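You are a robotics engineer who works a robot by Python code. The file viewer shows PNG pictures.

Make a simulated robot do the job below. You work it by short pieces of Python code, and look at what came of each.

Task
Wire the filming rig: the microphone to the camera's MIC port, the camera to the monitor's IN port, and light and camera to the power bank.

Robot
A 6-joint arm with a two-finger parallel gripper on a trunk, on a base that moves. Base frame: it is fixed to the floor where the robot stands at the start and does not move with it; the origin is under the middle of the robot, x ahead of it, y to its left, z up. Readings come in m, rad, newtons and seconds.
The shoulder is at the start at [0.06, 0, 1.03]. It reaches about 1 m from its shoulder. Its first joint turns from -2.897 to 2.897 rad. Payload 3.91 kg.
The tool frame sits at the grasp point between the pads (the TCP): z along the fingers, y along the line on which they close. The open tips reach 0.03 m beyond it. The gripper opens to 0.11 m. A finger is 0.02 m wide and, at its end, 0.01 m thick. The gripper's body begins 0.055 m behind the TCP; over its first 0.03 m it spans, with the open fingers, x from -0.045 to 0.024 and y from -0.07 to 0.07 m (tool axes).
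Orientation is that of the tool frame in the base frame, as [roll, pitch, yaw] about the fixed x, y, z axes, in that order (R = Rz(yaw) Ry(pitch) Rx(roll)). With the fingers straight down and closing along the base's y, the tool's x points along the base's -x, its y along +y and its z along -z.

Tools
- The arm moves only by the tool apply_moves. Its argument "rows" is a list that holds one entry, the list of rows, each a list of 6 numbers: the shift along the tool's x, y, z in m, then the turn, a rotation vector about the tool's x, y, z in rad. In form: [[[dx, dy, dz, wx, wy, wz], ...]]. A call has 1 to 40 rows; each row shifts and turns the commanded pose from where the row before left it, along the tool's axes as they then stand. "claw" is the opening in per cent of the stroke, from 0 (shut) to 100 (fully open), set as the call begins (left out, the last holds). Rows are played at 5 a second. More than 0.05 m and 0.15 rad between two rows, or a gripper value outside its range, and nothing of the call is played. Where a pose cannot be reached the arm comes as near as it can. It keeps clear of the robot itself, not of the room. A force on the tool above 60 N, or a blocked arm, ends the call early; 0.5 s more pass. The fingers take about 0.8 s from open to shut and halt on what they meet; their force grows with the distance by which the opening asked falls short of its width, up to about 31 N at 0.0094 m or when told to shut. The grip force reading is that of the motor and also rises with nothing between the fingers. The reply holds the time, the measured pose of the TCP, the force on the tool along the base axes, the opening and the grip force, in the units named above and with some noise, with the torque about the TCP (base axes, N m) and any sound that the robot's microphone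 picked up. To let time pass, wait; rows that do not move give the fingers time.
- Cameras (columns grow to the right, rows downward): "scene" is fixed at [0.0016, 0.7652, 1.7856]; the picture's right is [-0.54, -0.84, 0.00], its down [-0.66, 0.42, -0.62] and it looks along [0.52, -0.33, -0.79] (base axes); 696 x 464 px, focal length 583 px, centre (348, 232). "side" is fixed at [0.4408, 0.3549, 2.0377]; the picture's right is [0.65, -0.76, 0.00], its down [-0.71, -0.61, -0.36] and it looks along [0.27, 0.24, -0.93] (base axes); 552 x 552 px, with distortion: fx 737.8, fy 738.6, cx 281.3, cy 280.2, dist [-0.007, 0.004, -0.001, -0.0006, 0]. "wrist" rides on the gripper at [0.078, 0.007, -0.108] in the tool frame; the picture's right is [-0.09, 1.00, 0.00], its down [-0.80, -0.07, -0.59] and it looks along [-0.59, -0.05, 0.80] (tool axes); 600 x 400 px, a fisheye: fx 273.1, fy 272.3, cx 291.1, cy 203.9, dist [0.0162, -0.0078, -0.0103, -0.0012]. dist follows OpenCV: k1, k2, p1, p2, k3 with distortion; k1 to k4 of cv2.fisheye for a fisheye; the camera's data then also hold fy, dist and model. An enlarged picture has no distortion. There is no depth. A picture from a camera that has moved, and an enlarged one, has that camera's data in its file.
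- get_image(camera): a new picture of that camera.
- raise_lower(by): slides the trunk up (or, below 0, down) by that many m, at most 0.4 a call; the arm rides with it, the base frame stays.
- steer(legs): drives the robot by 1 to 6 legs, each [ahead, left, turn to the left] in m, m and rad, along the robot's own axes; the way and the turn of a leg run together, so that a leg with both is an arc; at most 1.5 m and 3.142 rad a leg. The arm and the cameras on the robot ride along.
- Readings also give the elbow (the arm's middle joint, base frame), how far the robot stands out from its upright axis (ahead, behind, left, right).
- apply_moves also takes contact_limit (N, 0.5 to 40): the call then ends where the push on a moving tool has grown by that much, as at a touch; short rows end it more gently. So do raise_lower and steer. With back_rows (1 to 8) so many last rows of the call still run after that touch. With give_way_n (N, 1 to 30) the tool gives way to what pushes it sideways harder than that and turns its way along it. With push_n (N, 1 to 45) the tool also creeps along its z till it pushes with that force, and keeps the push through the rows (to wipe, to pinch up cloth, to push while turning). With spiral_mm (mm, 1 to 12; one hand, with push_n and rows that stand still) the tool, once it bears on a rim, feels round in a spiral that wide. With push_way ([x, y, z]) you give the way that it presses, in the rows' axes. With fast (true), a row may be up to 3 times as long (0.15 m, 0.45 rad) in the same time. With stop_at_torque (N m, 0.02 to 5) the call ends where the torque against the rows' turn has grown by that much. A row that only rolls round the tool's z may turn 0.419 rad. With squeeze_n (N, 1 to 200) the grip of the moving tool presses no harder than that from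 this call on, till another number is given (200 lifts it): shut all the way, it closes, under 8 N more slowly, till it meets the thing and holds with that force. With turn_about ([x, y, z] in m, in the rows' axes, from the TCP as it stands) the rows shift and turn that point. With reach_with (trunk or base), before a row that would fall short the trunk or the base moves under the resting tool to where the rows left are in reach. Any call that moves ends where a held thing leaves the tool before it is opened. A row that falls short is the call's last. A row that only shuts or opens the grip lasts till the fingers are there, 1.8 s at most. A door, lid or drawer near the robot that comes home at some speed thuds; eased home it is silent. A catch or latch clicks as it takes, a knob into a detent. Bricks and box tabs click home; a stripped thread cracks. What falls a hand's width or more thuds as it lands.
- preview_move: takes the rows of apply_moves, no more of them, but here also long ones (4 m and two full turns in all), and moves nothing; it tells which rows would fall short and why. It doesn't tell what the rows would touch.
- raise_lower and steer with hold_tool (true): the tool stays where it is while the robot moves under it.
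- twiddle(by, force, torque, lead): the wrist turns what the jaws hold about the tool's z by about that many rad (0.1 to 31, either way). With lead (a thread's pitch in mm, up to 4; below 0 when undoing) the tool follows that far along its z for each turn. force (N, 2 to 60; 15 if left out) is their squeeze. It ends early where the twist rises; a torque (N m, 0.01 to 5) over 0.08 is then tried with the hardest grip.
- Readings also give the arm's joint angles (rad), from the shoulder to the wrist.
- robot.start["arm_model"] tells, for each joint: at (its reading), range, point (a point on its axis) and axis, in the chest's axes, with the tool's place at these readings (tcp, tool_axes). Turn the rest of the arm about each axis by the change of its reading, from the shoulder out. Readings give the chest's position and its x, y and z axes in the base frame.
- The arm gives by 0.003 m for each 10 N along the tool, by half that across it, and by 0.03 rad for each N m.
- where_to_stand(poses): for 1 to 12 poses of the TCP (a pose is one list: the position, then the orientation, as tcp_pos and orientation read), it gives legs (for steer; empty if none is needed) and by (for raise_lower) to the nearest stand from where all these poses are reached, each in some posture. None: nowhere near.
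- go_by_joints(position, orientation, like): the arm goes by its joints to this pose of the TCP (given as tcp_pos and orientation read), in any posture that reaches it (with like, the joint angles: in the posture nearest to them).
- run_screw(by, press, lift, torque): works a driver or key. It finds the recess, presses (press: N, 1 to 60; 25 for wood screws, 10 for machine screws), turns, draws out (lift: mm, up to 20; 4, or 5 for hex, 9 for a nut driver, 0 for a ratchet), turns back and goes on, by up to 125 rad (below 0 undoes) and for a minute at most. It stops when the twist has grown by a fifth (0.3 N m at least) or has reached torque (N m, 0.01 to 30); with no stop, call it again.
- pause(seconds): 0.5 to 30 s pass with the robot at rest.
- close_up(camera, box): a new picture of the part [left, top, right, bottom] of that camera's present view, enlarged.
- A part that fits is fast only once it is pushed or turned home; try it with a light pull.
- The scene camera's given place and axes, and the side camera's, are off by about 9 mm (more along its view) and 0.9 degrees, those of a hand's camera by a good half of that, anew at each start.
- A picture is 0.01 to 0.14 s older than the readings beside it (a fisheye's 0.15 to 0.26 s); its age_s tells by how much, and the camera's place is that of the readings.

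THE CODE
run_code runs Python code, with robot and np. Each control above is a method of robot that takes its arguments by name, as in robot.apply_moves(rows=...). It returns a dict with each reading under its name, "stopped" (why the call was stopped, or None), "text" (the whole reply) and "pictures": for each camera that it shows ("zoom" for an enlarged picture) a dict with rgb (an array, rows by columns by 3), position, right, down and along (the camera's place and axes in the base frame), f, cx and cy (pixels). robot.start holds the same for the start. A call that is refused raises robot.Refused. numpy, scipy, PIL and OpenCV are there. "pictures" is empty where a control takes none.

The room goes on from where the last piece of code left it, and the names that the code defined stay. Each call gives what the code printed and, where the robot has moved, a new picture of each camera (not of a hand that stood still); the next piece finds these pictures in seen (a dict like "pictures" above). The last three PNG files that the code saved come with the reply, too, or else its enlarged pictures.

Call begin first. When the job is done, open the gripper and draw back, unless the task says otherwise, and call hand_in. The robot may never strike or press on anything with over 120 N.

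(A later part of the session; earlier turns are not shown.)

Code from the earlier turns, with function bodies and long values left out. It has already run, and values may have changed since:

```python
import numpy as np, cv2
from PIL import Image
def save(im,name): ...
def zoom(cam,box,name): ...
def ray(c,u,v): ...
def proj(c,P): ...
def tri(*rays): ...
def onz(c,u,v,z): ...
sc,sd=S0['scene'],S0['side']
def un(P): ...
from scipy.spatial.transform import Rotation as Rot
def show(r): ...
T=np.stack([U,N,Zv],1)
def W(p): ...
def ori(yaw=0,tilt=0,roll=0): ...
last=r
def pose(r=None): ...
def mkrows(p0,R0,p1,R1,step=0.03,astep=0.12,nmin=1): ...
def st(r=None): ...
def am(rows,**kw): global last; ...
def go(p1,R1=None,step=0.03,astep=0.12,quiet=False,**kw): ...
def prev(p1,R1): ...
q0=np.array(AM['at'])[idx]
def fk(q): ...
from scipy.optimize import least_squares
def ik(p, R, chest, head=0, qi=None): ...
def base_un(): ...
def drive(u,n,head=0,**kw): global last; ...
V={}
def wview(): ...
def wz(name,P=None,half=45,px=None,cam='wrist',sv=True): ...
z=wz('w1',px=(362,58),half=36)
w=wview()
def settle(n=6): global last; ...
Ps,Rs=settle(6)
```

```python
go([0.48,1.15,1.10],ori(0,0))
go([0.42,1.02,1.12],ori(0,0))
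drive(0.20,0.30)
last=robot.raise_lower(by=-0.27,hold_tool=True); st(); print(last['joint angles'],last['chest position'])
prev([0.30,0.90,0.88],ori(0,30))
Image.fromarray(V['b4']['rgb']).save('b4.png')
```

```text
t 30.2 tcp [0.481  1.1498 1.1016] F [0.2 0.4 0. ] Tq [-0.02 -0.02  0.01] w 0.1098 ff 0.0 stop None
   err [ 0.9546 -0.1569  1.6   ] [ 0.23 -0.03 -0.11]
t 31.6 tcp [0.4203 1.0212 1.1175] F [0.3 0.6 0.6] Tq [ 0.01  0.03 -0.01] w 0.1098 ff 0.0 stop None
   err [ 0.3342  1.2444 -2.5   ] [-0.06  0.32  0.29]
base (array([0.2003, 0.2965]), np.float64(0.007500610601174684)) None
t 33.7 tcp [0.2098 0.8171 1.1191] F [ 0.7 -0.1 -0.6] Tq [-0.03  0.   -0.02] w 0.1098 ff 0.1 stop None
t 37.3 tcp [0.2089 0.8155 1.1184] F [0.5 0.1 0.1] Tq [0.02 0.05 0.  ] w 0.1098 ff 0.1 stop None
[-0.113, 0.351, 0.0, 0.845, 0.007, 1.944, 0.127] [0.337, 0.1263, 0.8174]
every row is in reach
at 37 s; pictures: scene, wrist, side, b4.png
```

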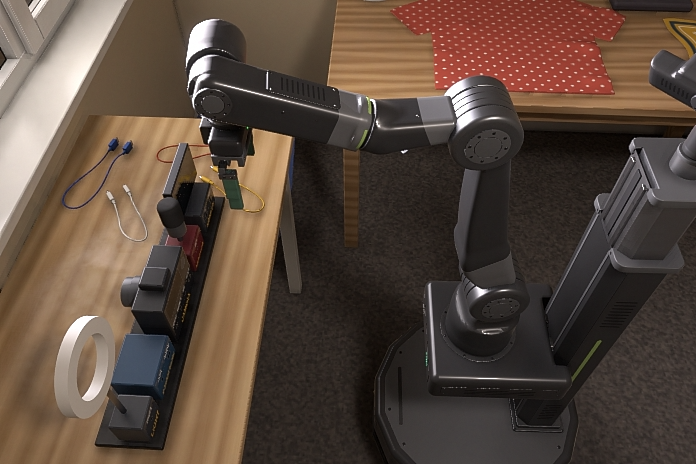

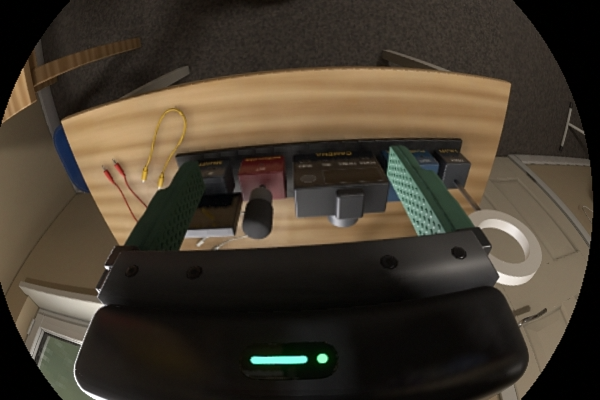

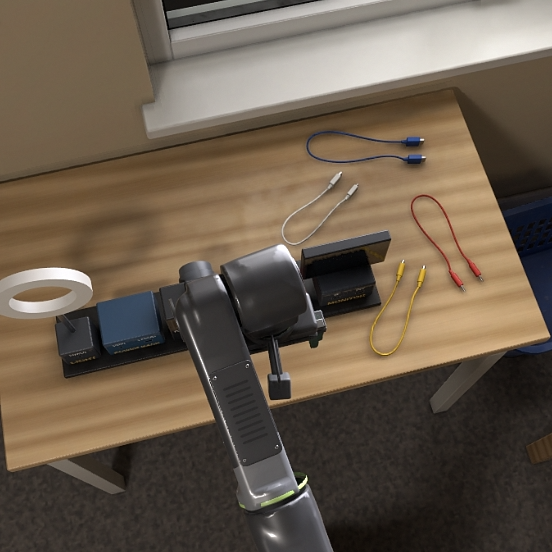

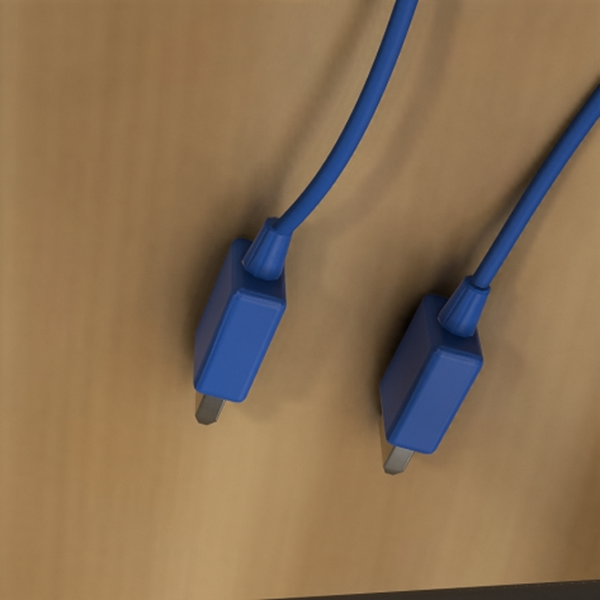

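```python
go([0.20,0.85,0.95],ori(0,25))
last=robot.raise_lower(by=-0.08,hold_tool=True); st(); print(last['joint angles'],last['chest position'])
go([0.30,0.88,0.85],ori(0,30)); robot.pause(seconds=0.5)
wz('p1',[0.31,0.96,0.80],80)
go([0.14,0.88,0.85],ori(0,30)); robot.pause(seconds=0.5)
wz('p2',[0.14,0.96,0.80],80)
go([-0.03,0.88,0.85],ori(0,30)); robot.pause(seconds=0.5)
wz('p3',[-0.03,0.96,0.80],80)
```

```text
t 39.6 tcp [0.1999 0.851  0.9504] F [ 0.   0.  -0.6] Tq [-0.01  0.04  0.01] w 0.1098 ff 0.1 stop None
   err [-0.1182  0.9979  0.4   ] [-0.02  0.13  0.01]
t 41.5 tcp [0.1998 0.8506 0.9505] F [0.4 0.6 0.1] Tq [0.02 0.02 0.01] w 0.1098 ff 0.1 stop None
[-0.154, 0.211, 0.0, 1.328, -0.072, 1.171, 0.176] [0.3364, 0.1251, 0.739]
t 43.1 tcp [0.3011 0.8829 0.8478] F [-0.2 -0.5  0.1] Tq [-0.02 -0.   -0.02] w 0.1098 ff 0.0 stop None
   err [ 1.0858  2.8569 -2.2   ] [ 0.19 -0.03 -0.13]
t 45.3 tcp [0.1391 0.8802 0.8539] F [-0.7  0.7  0.1] Tq [ 0.02  0.04 -0.01] w 0.1098 ff 0.0 stop None
   err [-0.9052  0.2422  3.9   ] [ 0.02 -0.08  0.19]
t 47.9 tcp [-0.0307  0.8776  0.8478] F [ 0.1 -0.4 -0.8] Tq [-0.03  0.   -0.01] w 0.1098 ff 0.0 stop None
   err [-0.7199 -2.3997 -2.2   ] [0.02 0.03 0.25]
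at 48 s; pictures: scene, wrist, side, p1.png, p2.png, p3.png
```

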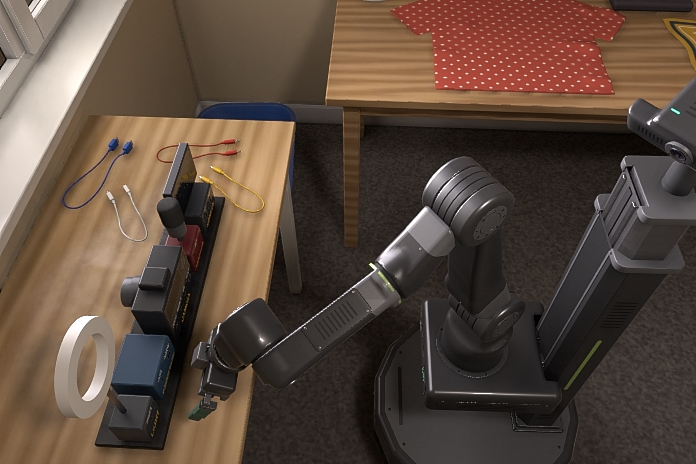

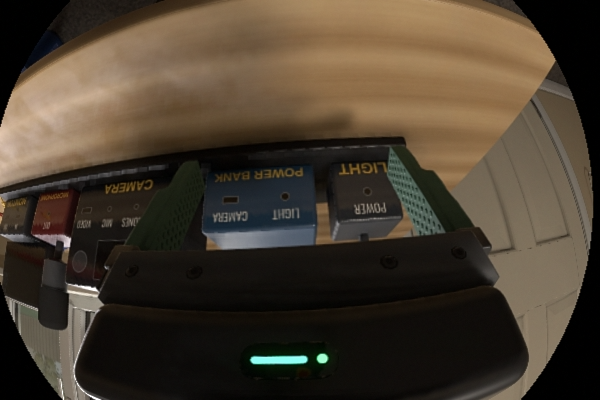

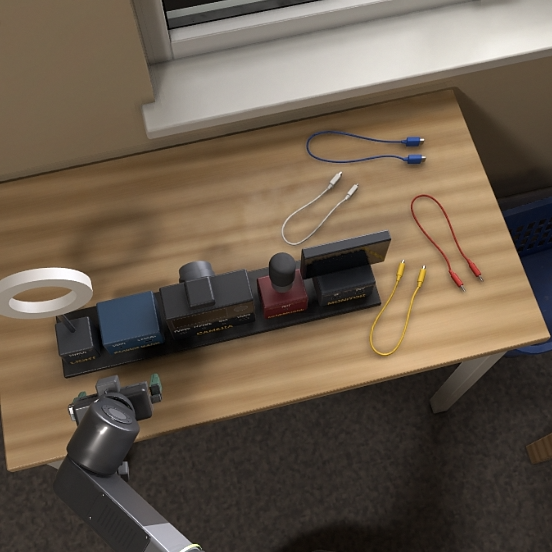

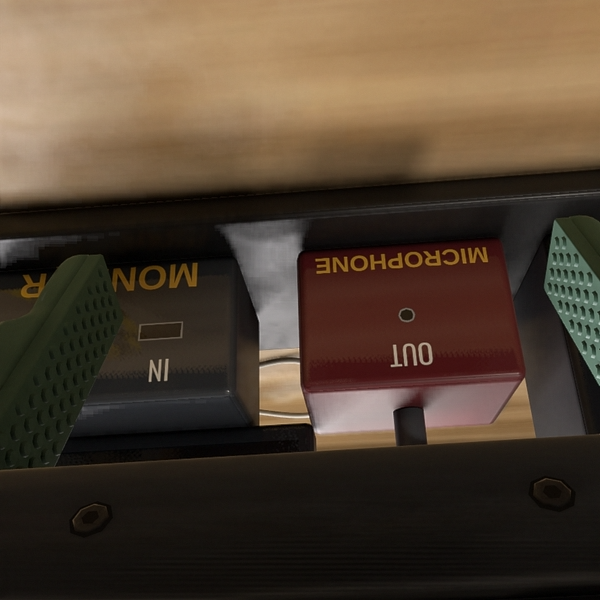

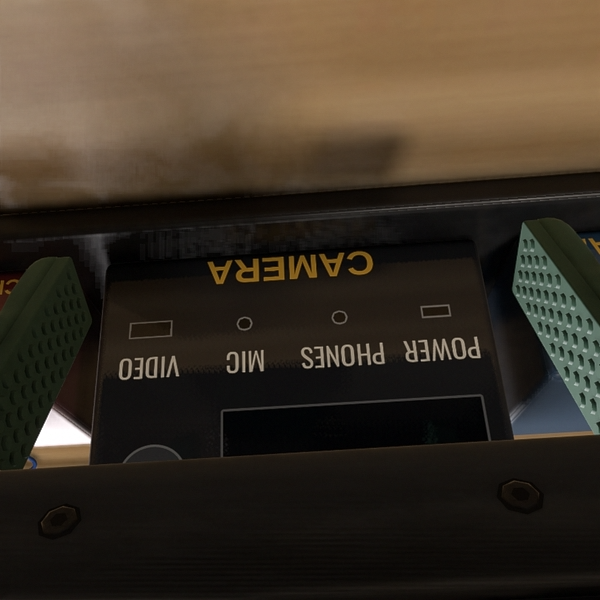

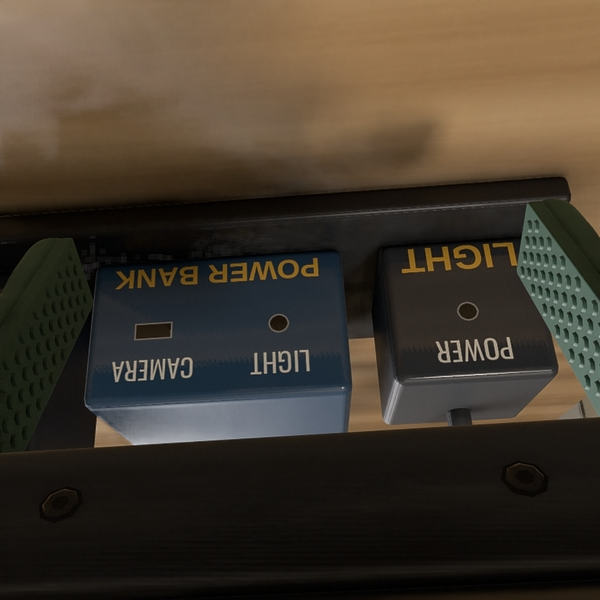

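```python
go([0.0,0.87,0.90],ori(35,25)); robot.pause(seconds=0.5)
wz('p4',[-0.03,0.96,0.80],70)
go([0.11,0.87,0.90],ori(-35,25)); robot.pause(seconds=0.5)
wz('p5',[0.14,0.96,0.80],70)
go([0.34,0.87,0.90],ori(35,25)); robot.pause(seconds=0.5)
wz('p6',[0.31,0.96,0.80],70)
```

```text
t 50.1 tcp [0.0029 0.8706 0.9033] F [-0.2  0.6  0.4] Tq [0.04 0.01 0.  ] w 0.1098 ff 0.1 stop None
   err [2.8833 0.6437 3.3   ] [-0.13  0.26  0.03]
t 53.6 tcp [0.1079 0.8673 0.8988] F [-0.1 -0.1  0.6] Tq [-0.01  0.01 -0.06] w 0.1098 ff 0.1 stop None
   err [-2.0876 -2.6544 -1.2   ] [-0.05 -0.13 -0.18]
t 57.3 tcp [0.339  0.8702 0.8986] F [ 0.2  0.1 -0.1] Tq [-0.03  0.02  0.01] w 0.1098 ff 0.0 stop None
   err [-1.0438  0.2221 -1.4   ] [ 0.27  0.09 -0.14]
at 58 s; pictures: scene, wrist, side, p4.png, p5.png, p6.png
```

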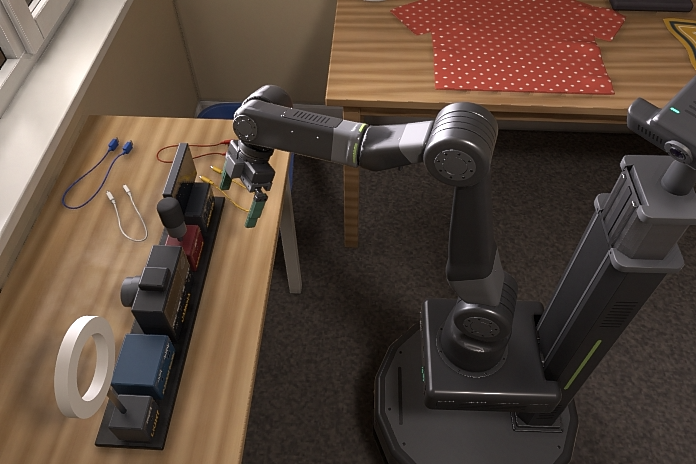

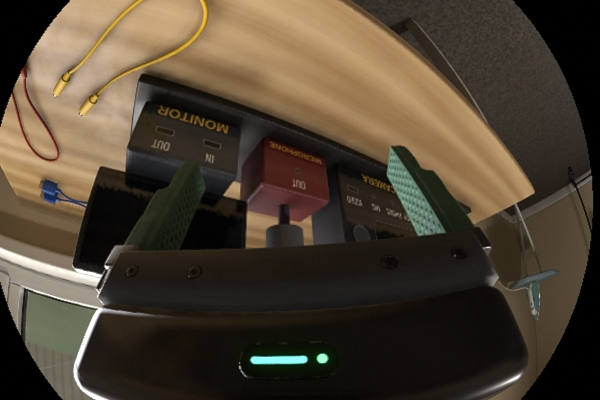

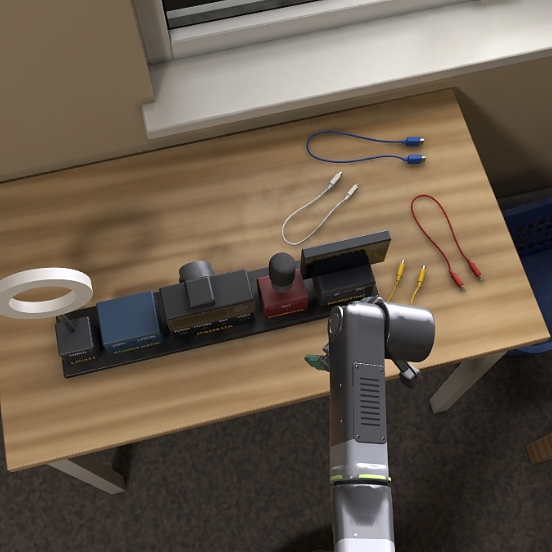

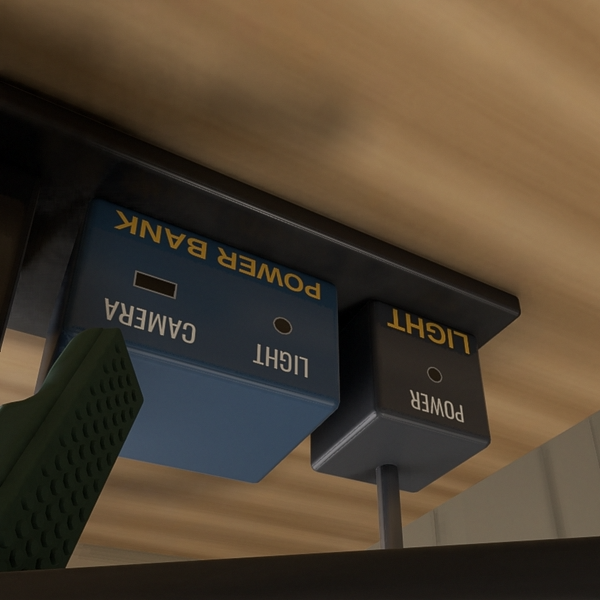

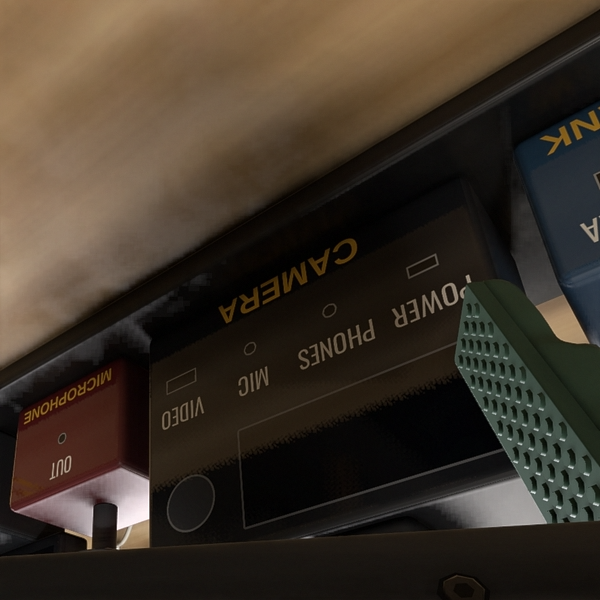

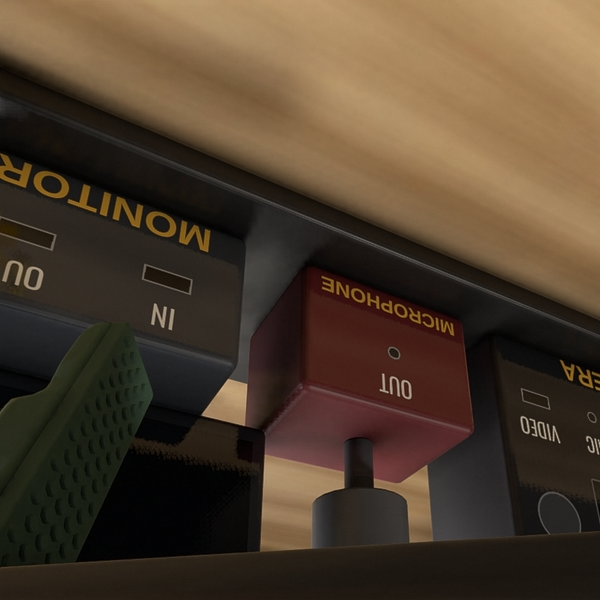

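```python
go([0.28,0.89,0.83],ori(-15,45)); robot.pause(seconds=0.5); print(last['joint angles'])
wz('p7',[0.30,0.96,0.80],80)
go([0.16,0.89,0.83],ori(15,45)); robot.pause(seconds=0.5); print(last['joint angles'])
wz('p8',[0.14,0.96,0.80],80)
go([0.02,0.89,0.83],ori(0,45)); robot.pause(seconds=0.5); print(last['joint angles'])
wz('p9',[0.02,0.96,0.80],90)
```

```text
t 59.9 tcp [0.2789 0.8913 0.8305] F [-0.7 -0.2 -0.1] Tq [ 0.03 -0.03 -0.01] w 0.1098 ff 0.0 stop None
   err [-1.0726  1.3027  0.5   ] [-0.35 -0.35  0.14]
[-0.026, 0.314, 0.0, 1.773, -0.639, 0.363, 0.815]
t 62.5 tcp [0.1617 0.89   0.829 ] F [ 0.5 -0.6 -0.5] Tq [-0.01  0.04 -0.02] w 0.1098 ff 0.1 stop None
   err [ 1.7089  0.0107 -1.    ] [ 0.11 -0.04 -0.16]
[-0.164, 0.291, 0.0, 1.667, 0.154, 0.403, -0.202]
t 64.4 tcp [0.0182 0.8891 0.8305] F [-0.3  0.6 -0.2] Tq [ 0.03 -0.02  0.01] w 0.1098 ff 0.0 stop None
   err [-1.7687 -0.8869  0.5   ] [-0.25 -0.11 -0.16]
[-0.531, 0.386, 0.0, 1.707, -0.86, 0.503, 1.199]
at 65 s; pictures: scene, wrist, side, p7.png, p8.png, p9.png
```

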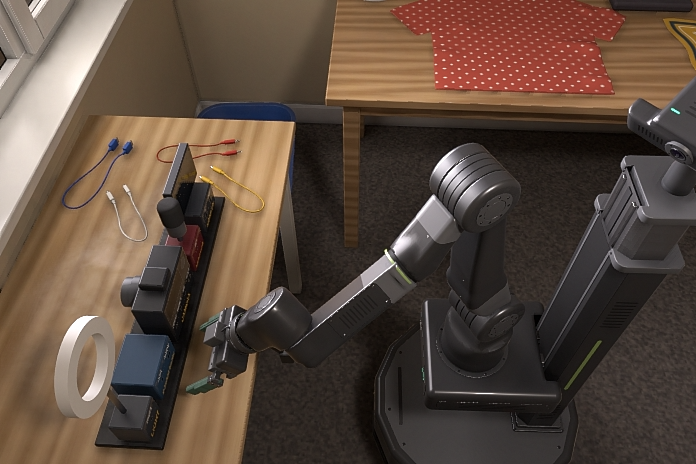

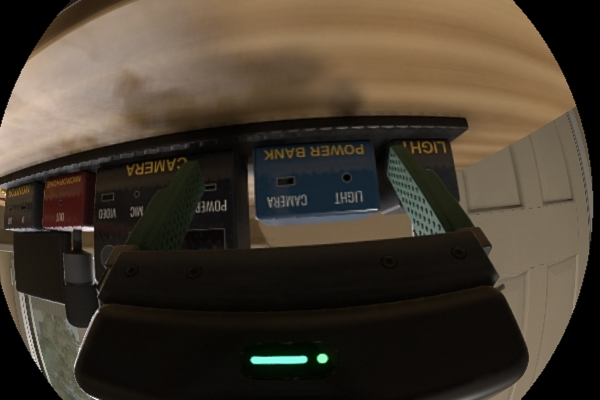

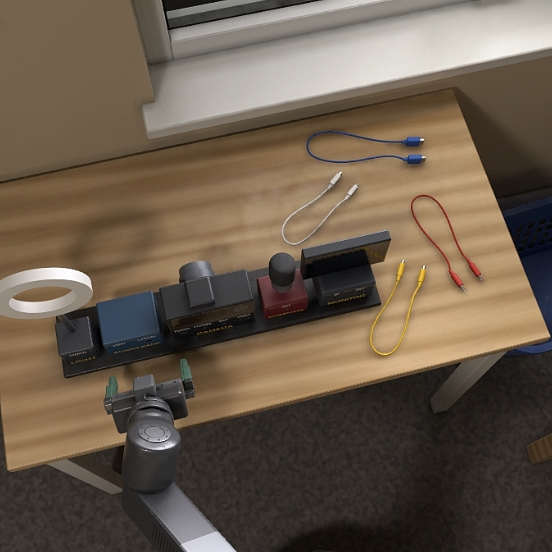

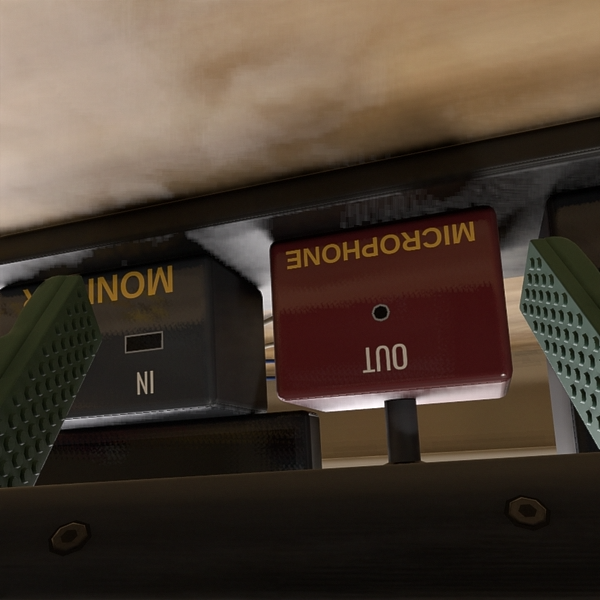

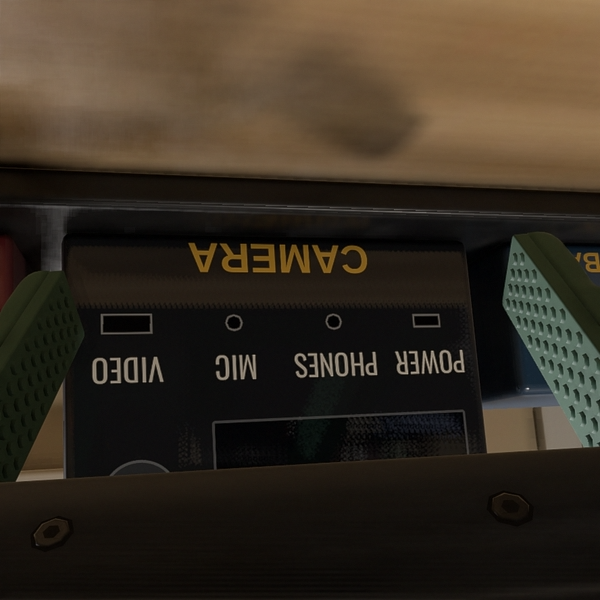

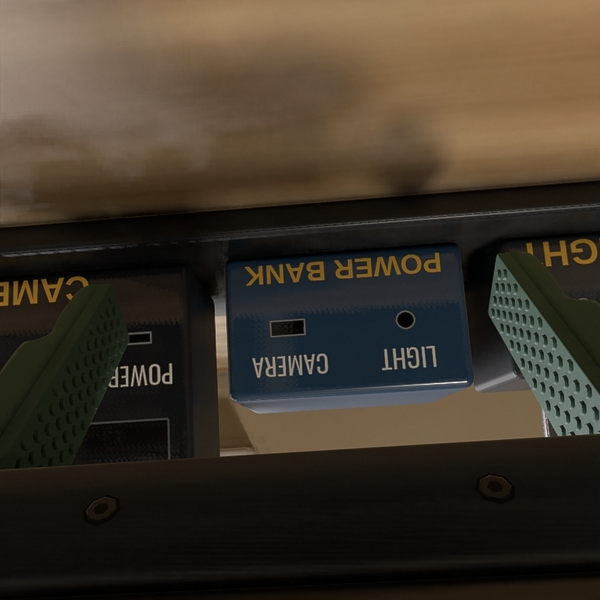

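```python
OBS={
'p1':dict(IN=(160.5,331),MOUT=(406.5,315)),
'p2':dict(VID=(151,329.5),MIC=(244.5,323.5),PH=(339.5,317.5),CPW=(436,311.5)),
'p3':dict(BCAM=(153.5,331),BL=(278.5,323),LPW=(467.5,311)),
'p4':dict(BCAM=(155.5,285),BL=(283,326),LPW=(434,374.5)),
'p5':dict(MOUT=(62,438),VID=(181,381),MIC=(250,348.5),PH=(329.5,310.5),CPW=(422.5,266)),
'p6':dict(IN=(167,279.5),MOUT=(394,353),VID=(535.5,399.5),MIC=(592,417.5)),
'p7':dict(IN=(143.5,342),MOUT=(380.5,312)),
'p8':dict(VID=(126,323.5),MIC=(234,322.5),PH=(334,321.5),CPW=(426.5,321)),
'p9':dict(BCAM=(287.5,328),BL=(405.5,320)),
'b1':dict(B2c=(313,228),B1c=(322,435),B2t=(195,207),B1t=(215,415)),
'b2':dict(B1c=(141,245),B2c=(390,286),B1t=(146,96),B2t=(407,142)),
'b3':dict(B1t=(122,200),B2t=(421,228),B1c=(138,335),B2c=(403,356)),
'b4':dict(B2c=(240,345),B1c=(435,401),B2t=(206,424),B1t=(394,474)),
'w1':dict(Ct=(121,334),At=(239,495)),'w2':dict(At=(137,273),Ct=(279,163)),'w3':dict(At=(133,323),Ct=(287,239)),'w4':dict(Ct=(328,541),At=(503,421))}
def camR(c): return np.stack([c['right'],c['down'],c['along']],1)
def corr(c,x):
    d=dict(c); R=camR(c); d['position']=np.array(c['position'])+R@x[:3]; R=R@Rot.from_rotvec(x[3:6]).as_matrix()
    d['right'],d['down'],d['along']=R.T; return d
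def BA(OBS,noise=None):
    names=sorted({k for o in OBS.values() for k in o}); views=list(OBS)
    P0=np.array([tri(*[ray(V[v],*OBS[v][k]) for v in OBS if k in OBS[v]])[0] for k in names])
    nv=len(views) if noise else 0
    def res(x):
        P=x[6:6+3*len(names)].reshape(-1,3); out=[x[:3]/0.005,x[3:6]/0.01]
        for j,v in enumerate(views):
            c=corr(V[v],x)
            if noise:
                e=x[6+3*len(names)+3*j:][:3]; c['position']=c['position']+e; out.append(e/noise)
            for k,uv in OBS[v].items(): out.append((proj(c,P[names.index(k)])-uv)/1.0)
        return np.concatenate(out)
    s=least_squares(res,np.r_[np.zeros(6),P0.ravel(),np.zeros(3*nv)],x_scale=0.001)
    x=s.x; P=dict(zip(names,x[6:6+3*len(names)].reshape(-1,3)))
    cov=np.linalg.inv(s.jac.T@s.jac)
    print('HE',x[:3]*1000,np.degrees(x[3:6]),'sd',np.sqrt(np.diag(cov))[:6]*[1e3,1e3,1e3,57,57,57],'rms',np.sqrt(np.mean(s.fun**2)))
    for j,v in enumerate(views):
        c=corr(V[v],x)
        if noise: e=x[6+3*len(names)+3*j:][:3]; c['position']=c['position']+e; print(v,(un(e)*1000).round(2),end=' ')
        print(v,[(k,tuple((proj(c,P[k])-uv).round(1).tolist())) for k,uv in OBS[v].items()])
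    for k in names: print(k,un(P[k]))
    return x[:6],P
HE,PP=BA(OBS)
```

```text
HE [-0.22    3.987   4.7498] [-0.0633 -0.2729 -0.6348] sd [0.312  0.4924 0.2867 0.0795 0.0706 0.056 ] rms 1.4279595445548396
p1 [('IN', (-0.2, -0.8)), ('MOUT', (0.3, -1.5))]
p2 [('VID', (-1.4, -0.3)), ('MIC', (-1.0, -0.4)), ('PH', (-0.1, -0.5)), ('CPW', (0.1, -0.6))]
p3 [('BCAM', (-0.6, 1.3)), ('BL', (-0.6, 1.3)), ('LPW', (-0.2, -0.2))]
p4 [('BCAM', (0.5, 0.2)), ('BL', (0.5, 0.0)), ('LPW', (0.1, 0.3))]
p5 [('MOUT', (0.1, 2.8)), ('VID', (1.7, 3.2)), ('MIC', (1.5, 2.5)), ('PH', (-0.2, 1.8)), ('CPW', (-0.2, 2.0))]
p6 [('IN', (-0.1, 0.2)), ('MOUT', (-0.0, 0.0)), ('VID', (2.3, 1.5)), ('MIC', (2.6, 1.7))]
p7 [('IN', (0.3, 0.6)), ('MOUT', (0.2, -0.5))]
p8 [('VID', (-0.4, -3.2)), ('MIC', (-1.0, -2.9)), ('PH', (1.0, -1.0)), ('CPW', (1.2, -1.3))]
p9 [('BCAM', (-0.1, -1.4)), ('BL', (0.1, -1.3))]
b1 [('B2c', (-1.9, 0.1)), ('B1c', (-1.9, 2.3)), ('B2t', (-1.2, -0.4)), ('B1t', (-0.7, 2.5))]
b2 [('B1c', (-1.8, 1.2)), ('B2c', (-1.2, 1.9)), ('B1t', (-1.0, -0.7)), ('B2t', (-0.2, -1.7))]
b3 [('B1t', (0.6, 0.4)), ('B2t', (-2.2, 1.7)), ('B1c', (2.7, -1.2)), ('B2c', (0.0, -0.9))]
b4 [('B2c', (-1.0, -0.9)), ('B1c', (-0.4, -1.1)), ('B2t', (-2.3, -2.7)), ('B1t', (-2.4, -2.2))]
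w1 [('Ct', (1.0, -0.0)), ('At', (0.2, 1.2))]
w2 [('At', (-0.5, -0.2)), ('Ct', (-0.4, -0.5))]
w3 [('At', (5.3, -0.8)), ('Ct', (2.1, 0.0))]
w4 [('Ct', (1.9, 0.7)), ('At', (3.2, 0.5))]
At [0.457  1.2217 0.7783]
B1c [0.6096 1.2535 0.7828]
B1t [0.6305 1.2487 0.7803]
B2c [0.6005 1.2153 0.7828]
B2t [0.6215 1.2105 0.7805]
BCAM [0.0272 0.9686 0.8076]
BL [-0.0204  0.9688  0.8073]
CPW [0.091  0.9656 0.8069]
Ct [0.481  1.1913 0.7745]
IN [0.365  0.9639 0.8078]
LPW [-0.0913  0.9713  0.8053]
MIC [0.1624 0.9663 0.8066]
MOUT [0.2746 0.9651 0.8068]
PH [0.1265 0.9648 0.8073]
VID [0.1982 0.966  0.8068]
at 65 s; pictures: none, as the robot has not moved
```

```python
HE,PP=BA(OBS,noise=0.0003)
ks=['LPW','BL','BCAM','CPW','PH','MIC','VID','MOUT','IN']
A=np.array([un(PP[k]) for k in ks]); cf=np.polyfit(A[:,0],A[:,1],1); print(cf,np.degrees(cf[0]),(A[:,1]-np.polyval(cf,A[:,0]))*1000)
```

```text
HE [-1.281   2.4501  4.0727] [-0.3603 -0.0388 -0.5069] sd [0.7037 0.8884 0.7063 0.1356 0.1528 0.1228] rms 0.724435931217125
p1 [-0.12 -0.1  -0.19] p1 [('IN', (0.0, -0.4)), ('MOUT', (0.4, -0.5))]
p2 [ 0.17 -0.09 -0.03] p2 [('VID', (-0.7, 0.1)), ('MIC', (-0.3, 0.1)), ('PH', (0.1, -0.2)), ('CPW', (0.1, -0.2))]
p3 [0.13 0.09 0.24] p3 [('BCAM', (-0.3, 0.6)), ('BL', (-0.1, 0.6)), ('LPW', (-0.1, -0.1))]
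p4 [-0.11 -0.03  0.01] p4 [('BCAM', (0.2, 0.1)), ('BL', (0.2, -0.1)), ('LPW', (0.1, 0.2))]
p5 [0.13 0.38 0.57] p5 [('MOUT', (-0.4, 0.8)), ('VID', (0.6, 1.0)), ('MIC', (0.6, 0.5)), ('PH', (-0.1, 0.2)), ('CPW', (-0.1, 0.5))]
p6 [-0.09 -0.11  0.08] p6 [('IN', (-0.1, 0.0)), ('MOUT', (-0.6, -0.1)), ('VID', (0.7, 0.1)), ('MIC', (0.8, 0.3))]
p7 [-0.12  0.04  0.07] p7 [('IN', (0.1, 0.3)), ('MOUT', (0.4, -0.1))]
p8 [ 0.02 -0.12 -0.5 ] p8 [('VID', (0.2, -0.9)), ('MIC', (-0.4, -0.7)), ('PH', (-0.0, -0.0)), ('CPW', (0.2, -0.3))]
p9 [-0.01 -0.06 -0.25] p9 [('BCAM', (-0.0, -0.6)), ('BL', (0.0, -0.5))]
b1 [0.52 0.27 0.42] b1 [('B2c', (-0.4, -0.6)), ('B1c', (-0.7, 1.2)), ('B2t', (-0.0, -1.0)), ('B1t', (0.0, 1.6))]
b2 [0.12 0.23 0.21] b2 [('B1c', (-0.7, 1.1)), ('B2c', (-0.2, 1.7)), ('B1t', (-0.0, -0.8)), ('B2t', (0.5, -1.8))]
b3 [-0.31 -0.04 -0.23] b3 [('B1t', (-0.0, 0.5)), ('B2t', (-1.8, 1.5)), ('B1c', (1.9, -1.2)), ('B2c', (0.2, -1.2))]
b4 [-0.32 -0.46 -0.39] b4 [('B2c', (0.7, 1.0)), ('B1c', (0.5, 0.2)), ('B2t', (-0.7, -1.2)), ('B1t', (-1.5, -1.2))]
w1 [-0.14  0.17  0.08] w1 [('Ct', (0.5, -0.5)), ('At', (-0.2, 1.0))]
w2 [ 0.1   0.09 -0.07] w2 [('At', (-0.1, 0.2)), ('Ct', (-0.1, -0.4))]
w3 [-0.05 -0.5  -0.09] w3 [('At', (2.2, -0.5)), ('Ct', (-1.0, 0.2))]
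w4 [0.1  0.24 0.08] w4 [('Ct', (-0.6, 0.3)), ('At', (1.0, 0.0))]
At [0.4566 1.2216 0.7781]
B1c [0.61   1.2536 0.7821]
B1t [0.6309 1.2488 0.7796]
B2c [0.6008 1.2154 0.7821]
B2t [0.6218 1.2105 0.7798]
BCAM [0.0273 0.9683 0.8072]
BL [-0.0204  0.9686  0.807 ]
CPW [0.0909 0.9665 0.8062]
Ct [0.4808 1.1911 0.7742]
IN [0.365  0.9637 0.8073]
LPW [-0.0912  0.9706  0.8057]
MIC [0.1624 0.9662 0.8063]
MOUT [0.2745 0.9651 0.8065]
PH [0.1266 0.9659 0.8064]
VID [0.1983 0.966  0.8064]
[-0.014   0.9685] -0.7994792182320228 [ 0.7798 -0.1812  0.1507 -0.7798 -0.8187 -0.0115  0.229   0.4008  0.2309]
at 65 s; pictures: none, as the robot has not moved
```

```python
PORT={k:np.array([un(PP[k])[0],0.9685-0.014*un(PP[k])[0],0.8066]) for k in ks}
YAW=-0.8
def toolray(z,u,v):
    c=corr(z,HE); o,d=ray(c,u,v); p,R=z['tcp']; return R.T@(o-p),R.T@d
def ony(z,u,v,y):
    o,d=toolray(z,u,v); return o+d*(y-o[1])/d[1]
z=V['p8']
for uv in [(513,237),(503,297),(583,447),(598,400)]: print('R',ony(z,*uv,0.0549))
for uv in [(62,271),(84,328),(18,483)]: print('L',ony(z,*uv,-0.0549))
zoom('scene',[175,310,265,400],'a')
wz('f1',px=(425,190),half=55)
wz('f2',px=(170,200),half=55)
```

```text
R [0.0088 0.0549 0.0249]
R [-0.0076  0.0549  0.0251]
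R [-0.0095  0.0549 -0.027 ]
R [ 0.002   0.0549 -0.0273]
L [ 0.0075 -0.0549  0.0264]
L [-0.0106 -0.0549  0.0284]
L [-0.0135 -0.0549 -0.0249]
at 65 s; pictures: a.png, f1.png, f2.png
```

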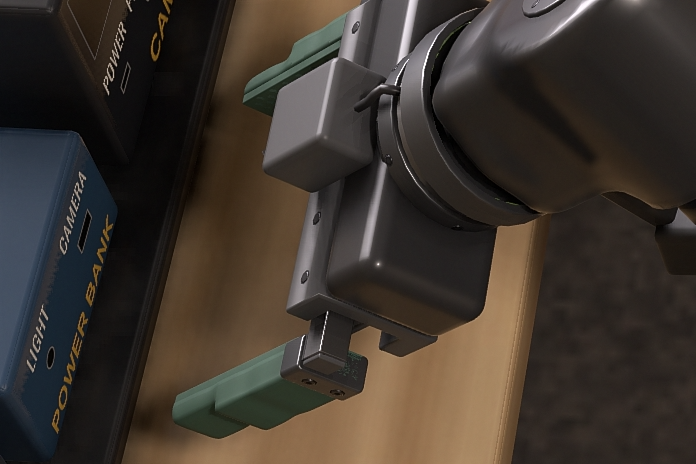

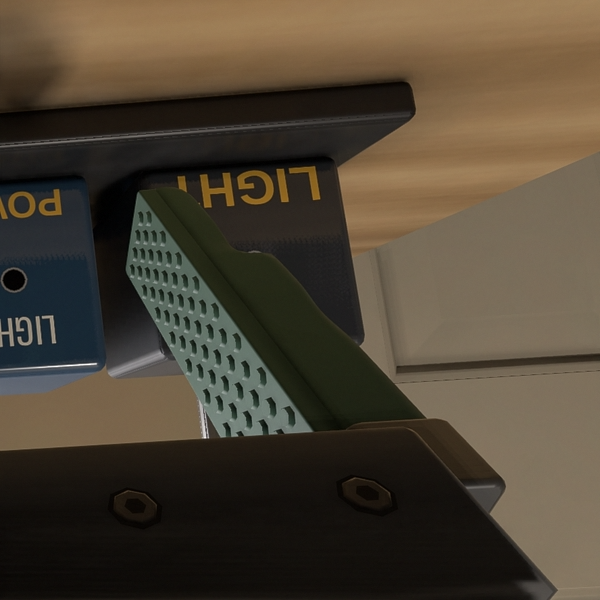

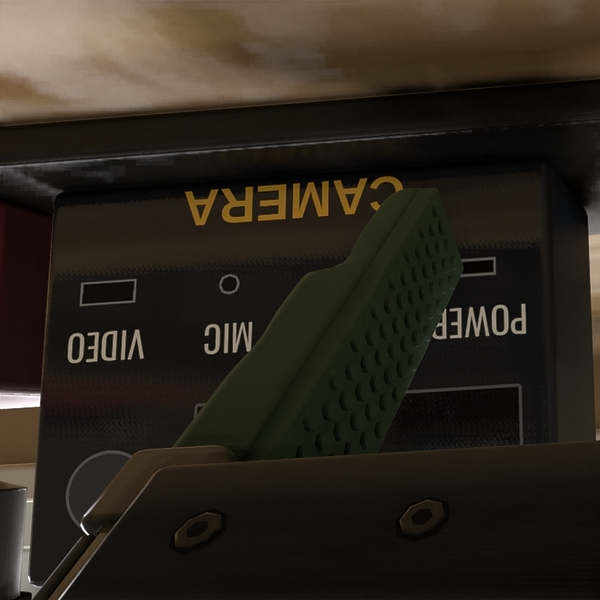

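```python
def ikpath(ps,chest,qi=None,head=0):
    q=q0.copy() if qi is None else qi
    for p,y,t in ps:
        q,e=ik(p,ori(y,t),chest,head,q); print(p,y,t,q.round(2),round(e,4))
for ch in [(0.35,0.42,0.95),(0.42,0.45,0.95),(0.2,0.4,0.95)]:
    print(ch)
    ikpath([([0.6,0.96,0.9],0,0),([0.6,0.96,0.9],-80,10),([0.6,0.96,0.9],-160,25),([0.6,0.96,0.79],-160,25),([0.6,0.96,1.0],-160,25),([0.6,0.96,1.2],-80,25),([0.5,0.88,1.2],0,25)],ch)
```

```text
(0.35, 0.42, 0.95)
[0.6, 0.96, 0.9] 0 0 [ 0.36  0.7   1.34 -0.    1.11 -0.36] 0.0
[0.6, 0.96, 0.9] -80 10 [ 0.3   0.67  1.44 -0.19  0.96  1.2 ] 0.0
[0.6, 0.96, 0.9] -160 25 [ 0.27  0.85  1.16 -0.25  1.49  2.59] 0.0
[0.6, 0.96, 0.79] -160 25 [ 0.27  1.01  1.22 -0.26  1.28  2.64] 0.0
[0.6, 0.96, 1.0] -160 25 [ 0.27  0.75  1.04 -0.25  1.71  2.53] 0.0
[0.6, 0.96, 1.2] -80 25 [ 0.22  0.42  1.02 -0.4   1.53  1.16] 0.0
[0.5, 0.88, 1.2] 0 25 [ 0.26  0.06  1.34  0.11  1.32 -0.26] 0.0
(0.42, 0.45, 0.95)
[0.6, 0.96, 0.9] 0 0 [ 0.25  0.59  1.52 -0.    1.03 -0.25] 0.0
[0.6, 0.96, 0.9] -80 10 [ 0.18  0.57  1.61 -0.21  0.91  1.34] 0.0
[0.6, 0.96, 0.9] -160 25 [ 0.16  0.75  1.35 -0.21  1.43  2.7 ] 0.0
[0.6, 0.96, 0.79] -160 25 [ 0.16  0.92  1.41 -0.22  1.21  2.75] 0.0
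[0.6, 0.96, 1.0] -160 25 [ 0.16  0.64  1.23 -0.21  1.66  2.65] 0.0
[0.6, 0.96, 1.2] -80 25 [ 0.08  0.31  1.17 -0.42  1.55  1.3 ] 0.0
[0.5, 0.88, 1.2] 0 25 [ 0.05 -0.06  1.46  0.02  1.3  -0.05] 0.0
(0.2, 0.4, 0.95)
[0.6, 0.96, 0.9] 0 0 [ 0.57  0.9   0.96 -0.    1.28 -0.57] 0.0
[0.6, 0.96, 0.9] -80 10 [ 0.53  0.85  1.09 -0.15  1.09  0.93] 0.0
[0.6, 0.96, 0.9] -160 25 [ 0.48  1.05  0.79 -0.32  1.61  2.35] 0.0
[0.6, 0.96, 0.79] -160 25 [ 0.48  1.18  0.85 -0.32  1.43  2.41] 0.0
[0.6, 0.96, 1.0] -160 25 [ 0.48  0.98  0.64 -0.33  1.82  2.28] 0.0
[0.6, 0.96, 1.2] -80 25 [ 0.47  0.65  0.67 -0.35  1.55  0.89] 0.0
[0.5, 0.88, 1.2] 0 25 [ 0.59  0.3   1.06  0.24  1.41 -0.58] 0.0
at 65 s; pictures: none, as the robot has not moved
```

```python
go([0.15,0.85,0.92],ori(0,15))
last=robot.raise_lower(by=0.17); st()
drive(0.33,0.41)
go([0.61,0.98,1.03],ori(0,0))
go([0.61,0.99,0.87],ori(0,0)); robot.pause(seconds=0.5)
wz('r1',[0.62,0.955,0.766],48)
```

```text
t 66.5 tcp [0.1545 0.851  0.9191] F [-0.5  0.6 -0.4] Tq [0.   0.   0.01] w 0.1098 ff 0.0 stop None
   err [ 4.5448  0.9911 -0.9   ] [0.07 0.48 0.02]
t 69.1 tcp [0.1526 0.8518 1.0885] F [0.6 0.  0.4] Tq [-0.    0.04  0.01] w 0.1098 ff 0.0 stop None
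base (array([0.3289, 0.4064]), np.float64(0.004500610601174682)) None
t 70.8 tcp [0.2818 0.9622 1.0882] F [0.1 0.1 0. ] Tq [ 0.   -0.02 -0.01] w 0.1098 ff 0.1 stop None
t 74.4 tcp [0.6097 0.9823 1.0286] F [-0.4 -0.4 -0.3] Tq [-0.01  0.    0.  ] w 0.1098 ff 0.0 stop None
   err [-0.3345  2.3201 -1.4   ] [0.23 0.15 0.06]
t 76.1 tcp [0.6079 0.9891 0.8719] F [-0.9  0.  -0.5] Tq [ 0.03 -0.01  0.01] w 0.1098 ff 0.0 stop None
   err [-2.0516 -0.9307  1.9   ] [-0.29  0.15  0.12]
at 77 s; pictures: scene, wrist, side, r1.png
```

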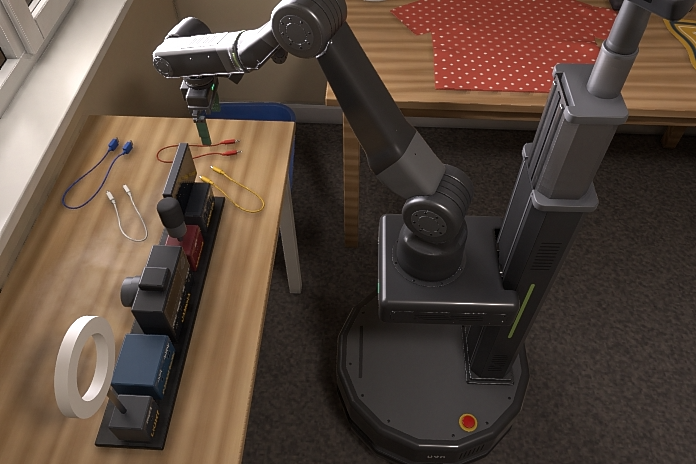

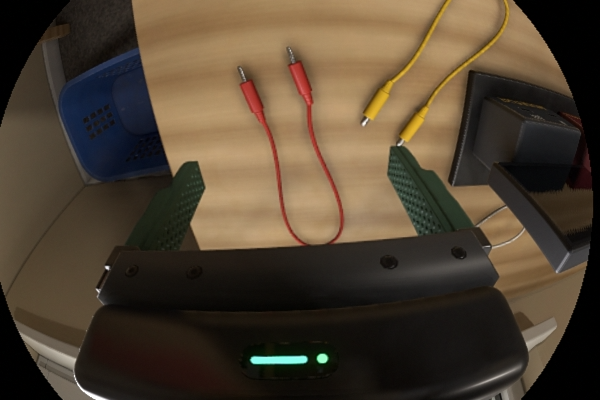

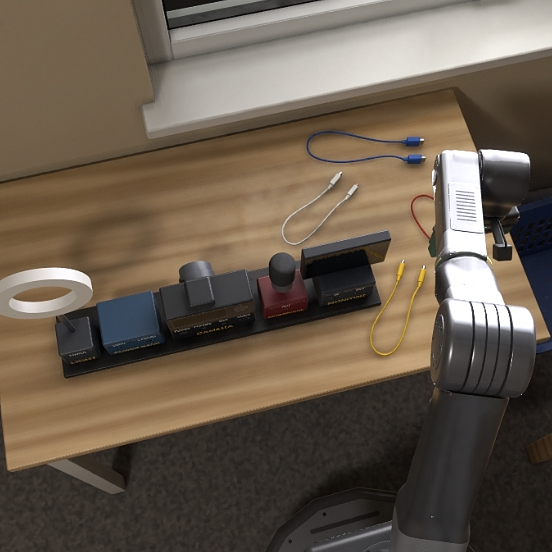

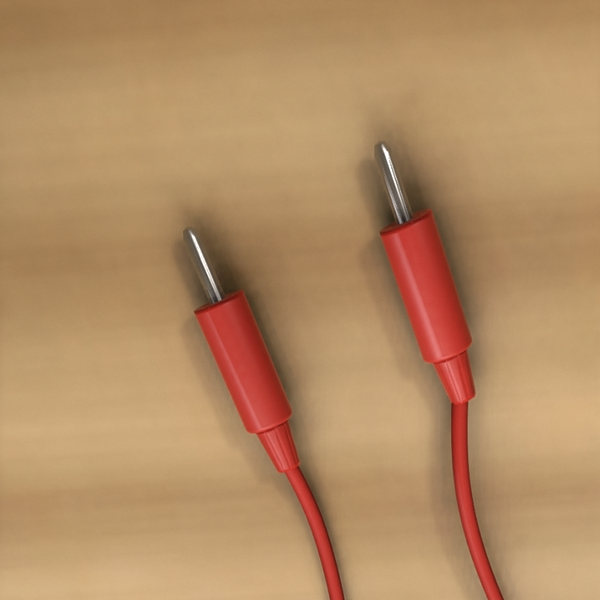

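```python
def P3(name,u,v,z): return un(onz(corr(V[name],HE),u,v,z))
def yawof(a,b):
    d=a-b; return np.degrees(np.arctan2(-d[0],d[1]))
for pts_ in [[(381,142),(405,222),(447,355),(463,401)],[(187,228),(219,302),(269,426),(289,468)]]:
    Q=[P3('r1',*p,0.766) for p in pts_]; print(np.array(Q),yawof(Q[0],Q[3]),[np.linalg.norm(Q[i]-Q[i+1]).round(4) for i in range(3)])
go([0.64,0.95,0.88],ori(-85,0),claw=28); robot.pause(seconds=0.5)
wz('r2',[0.62,0.955,0.766],48)
go([0.635,0.965,0.85],ori(-165,25)); robot.pause(seconds=0.5); print(last['joint angles'])
wz('r3',[0.62,0.955,0.766],52)
```

```text
[[0.6054 0.9292 0.766 ]
 [0.6019 0.9425 0.766 ]
 [0.595  0.9674 0.766 ]
 [0.592  0.9769 0.766 ]] -164.27667418158669 [np.float64(0.0137), np.float64(0.0258), np.float64(0.01)]
[[0.6441 0.9402 0.766 ]
 [0.6404 0.9537 0.766 ]
 [0.6341 0.9789 0.766 ]
 [0.6311 0.9884 0.766 ]] -164.92054113430163 [np.float64(0.014), np.float64(0.026), np.float64(0.0099)]
t 79.5 tcp [0.6415 0.948  0.8799] F [1.4 0.  0.4] Tq [-0.01  0.02  0.02] w 0.0307 ff 0.1 stop None
   err [ 1.5448 -1.9598 -0.1   ] [-0.06 -0.35 -0.26]
t 83.0 tcp [0.6362 0.966  0.8497] F [ 0.3  0.6 -0.2] Tq [0.02 0.03 0.  ] w 0.0307 ff 0.1 stop None
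   err [ 1.1523  1.0336 -0.3   ] [-0.14  0.16 -0.33]
[0.365, 0.948, 0.0, 0.991, -0.244, 1.567, 2.574]
at 84 s; pictures: scene, wrist, side, r2.png, r3.png
```

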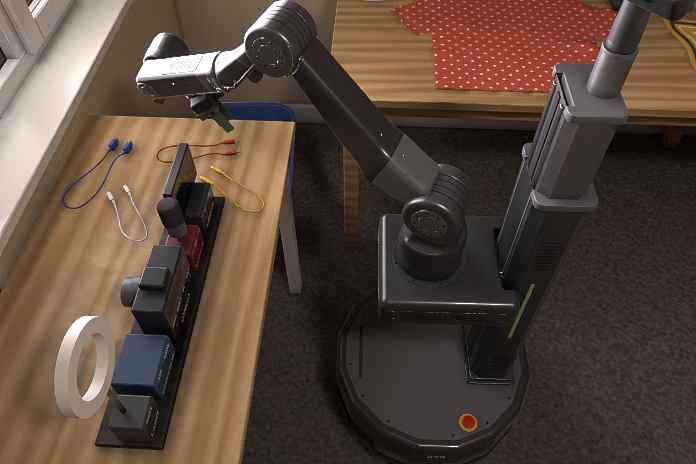

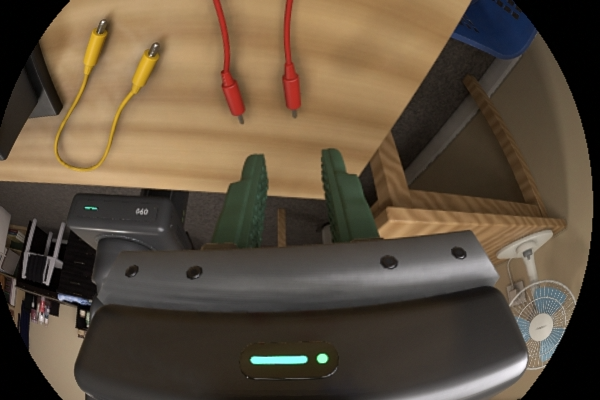

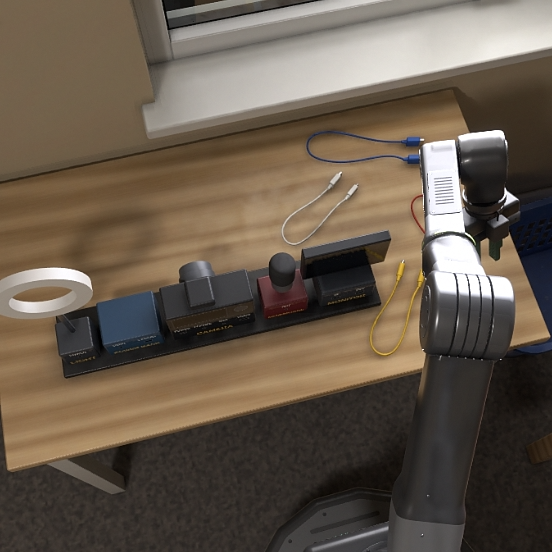

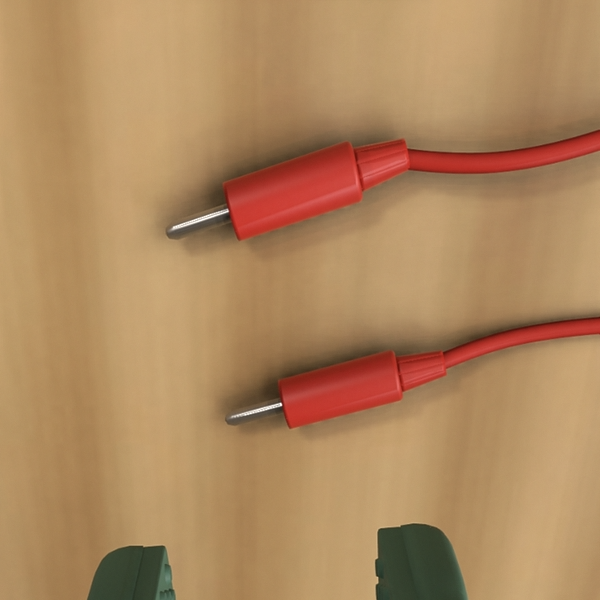

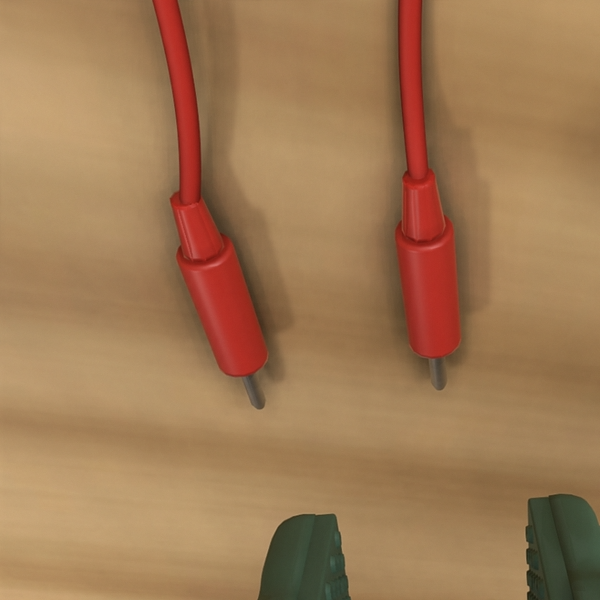

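```python
def TR(**o):
    P,e=tri(*[ray(corr(V[k],HE),*uv) for k,uv in o.items()]); return un(P),e
print(TR(r1=(381,142),r2=(165,235),r3=(260,407)),TR(r1=(463,401),r2=(407,155),r3=(188,200)))
print(TR(r1=(187,228),r2=(225,421),r3=(440,388)),TR(r1=(289,468),r2=(444,363),r3=(419,178)))
def tp(pt):  # world (table coords) of tool point
    p,R=pose(); return un(p+R@np.array(pt))
def goto(pt,target,R,it=1,**kw):
    # put tool point pt at target
    tgt=np.array(target)-un(R@np.array(pt))
    r=go(tgt,R,quiet=True,**kw)
    for k in ('claw','step','astep'): kw.pop(k,None)
    for i in range(it-1):
        if r['stopped']: break
        r=go(tgt,R,quiet=True,**kw)
    p,Rm=pose(); st(); print('   pt err mm',((tp(pt)-target)*1000).round(2),'rot',np.degrees(Rot.from_matrix(Rm@R.T).as_rotvec()@T).round(2))
    return r
def rel(d,n=1,**kw):
    p,R=pose(); dd=R.T@W(d)/n
    r=am([list(map(float,dd))+[0,0,0]]*n,**kw); st(); return r
COR=[0.009,0,0.027]
R=ori(-165,25)
goto(COR,[0.655,0.90,0.772],R)
for i in range(8):
    rel([0,0,-0.002],2,contact_limit=3); print(tp(COR))
    if last['stopped'] or last['ft_force'][2]>2.5: break
```

```text
(array([0.6069, 0.928 , 0.7691]), [0.0019, 0.0014, 0.0011]) (array([0.5935, 0.9749, 0.7694]), [0.0017, 0.001, 0.0013])
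(array([0.645 , 0.939 , 0.7683]), [0.0017, 0.0013, 0.001]) (array([0.6318, 0.986 , 0.7706]), [0.0016, 0.001, 0.0012])
t 84.5 tcp [0.6533 0.9034 0.8019] F [ 0.1  0.2 -1. ] Tq [-0.03 -0.05  0.  ] w 0.0307 ff 0.1 stop None
   pt err mm [-0.9   0.46  1.61] rot [0.34 0.12 0.37]
t 85.3 tcp [0.653  0.9031 0.8007] F [ 1.1  0.2 -0.2] Tq [ 0.01 -0.02  0.  ] w 0.0307 ff 0.0 stop None
[0.6538 0.9001 0.7724]
t 85.9 tcp [0.6545 0.9021 0.798 ] F [ 0.4  0.6 -0.3] Tq [ 0.03 -0.03 -0.04] w 0.0307 ff 0.0 stop None
[0.6553 0.8991 0.7697]
t 86.8 tcp [0.6532 0.9043 0.7945] F [0.1 0.3 0.8] Tq [-0.04 -0.    0.  ] w 0.0307 ff 0.0 stop None
[0.654  0.9013 0.7662]
t 87.6 tcp [0.6551 0.9036 0.7926] F [-1.3  0.3  0.4] Tq [-0.05 -0.03  0.01] w 0.0307 ff 0.1 stop None
[0.6559 0.9006 0.7643]
t 88.8 tcp [0.6544 0.9021 0.7907] F [ 0.5 -0.2 -0.9] Tq [-0.01 -0.01  0.02] w 0.0307 ff 0.0 stop stopped in row 2: the force on the tool changed by as much as was asked; the commanded pose now lies on the row's line, as far along as the tool got
[0.6552 0.8991 0.7624]
at 89 s; pictures: scene, wrist, side
```

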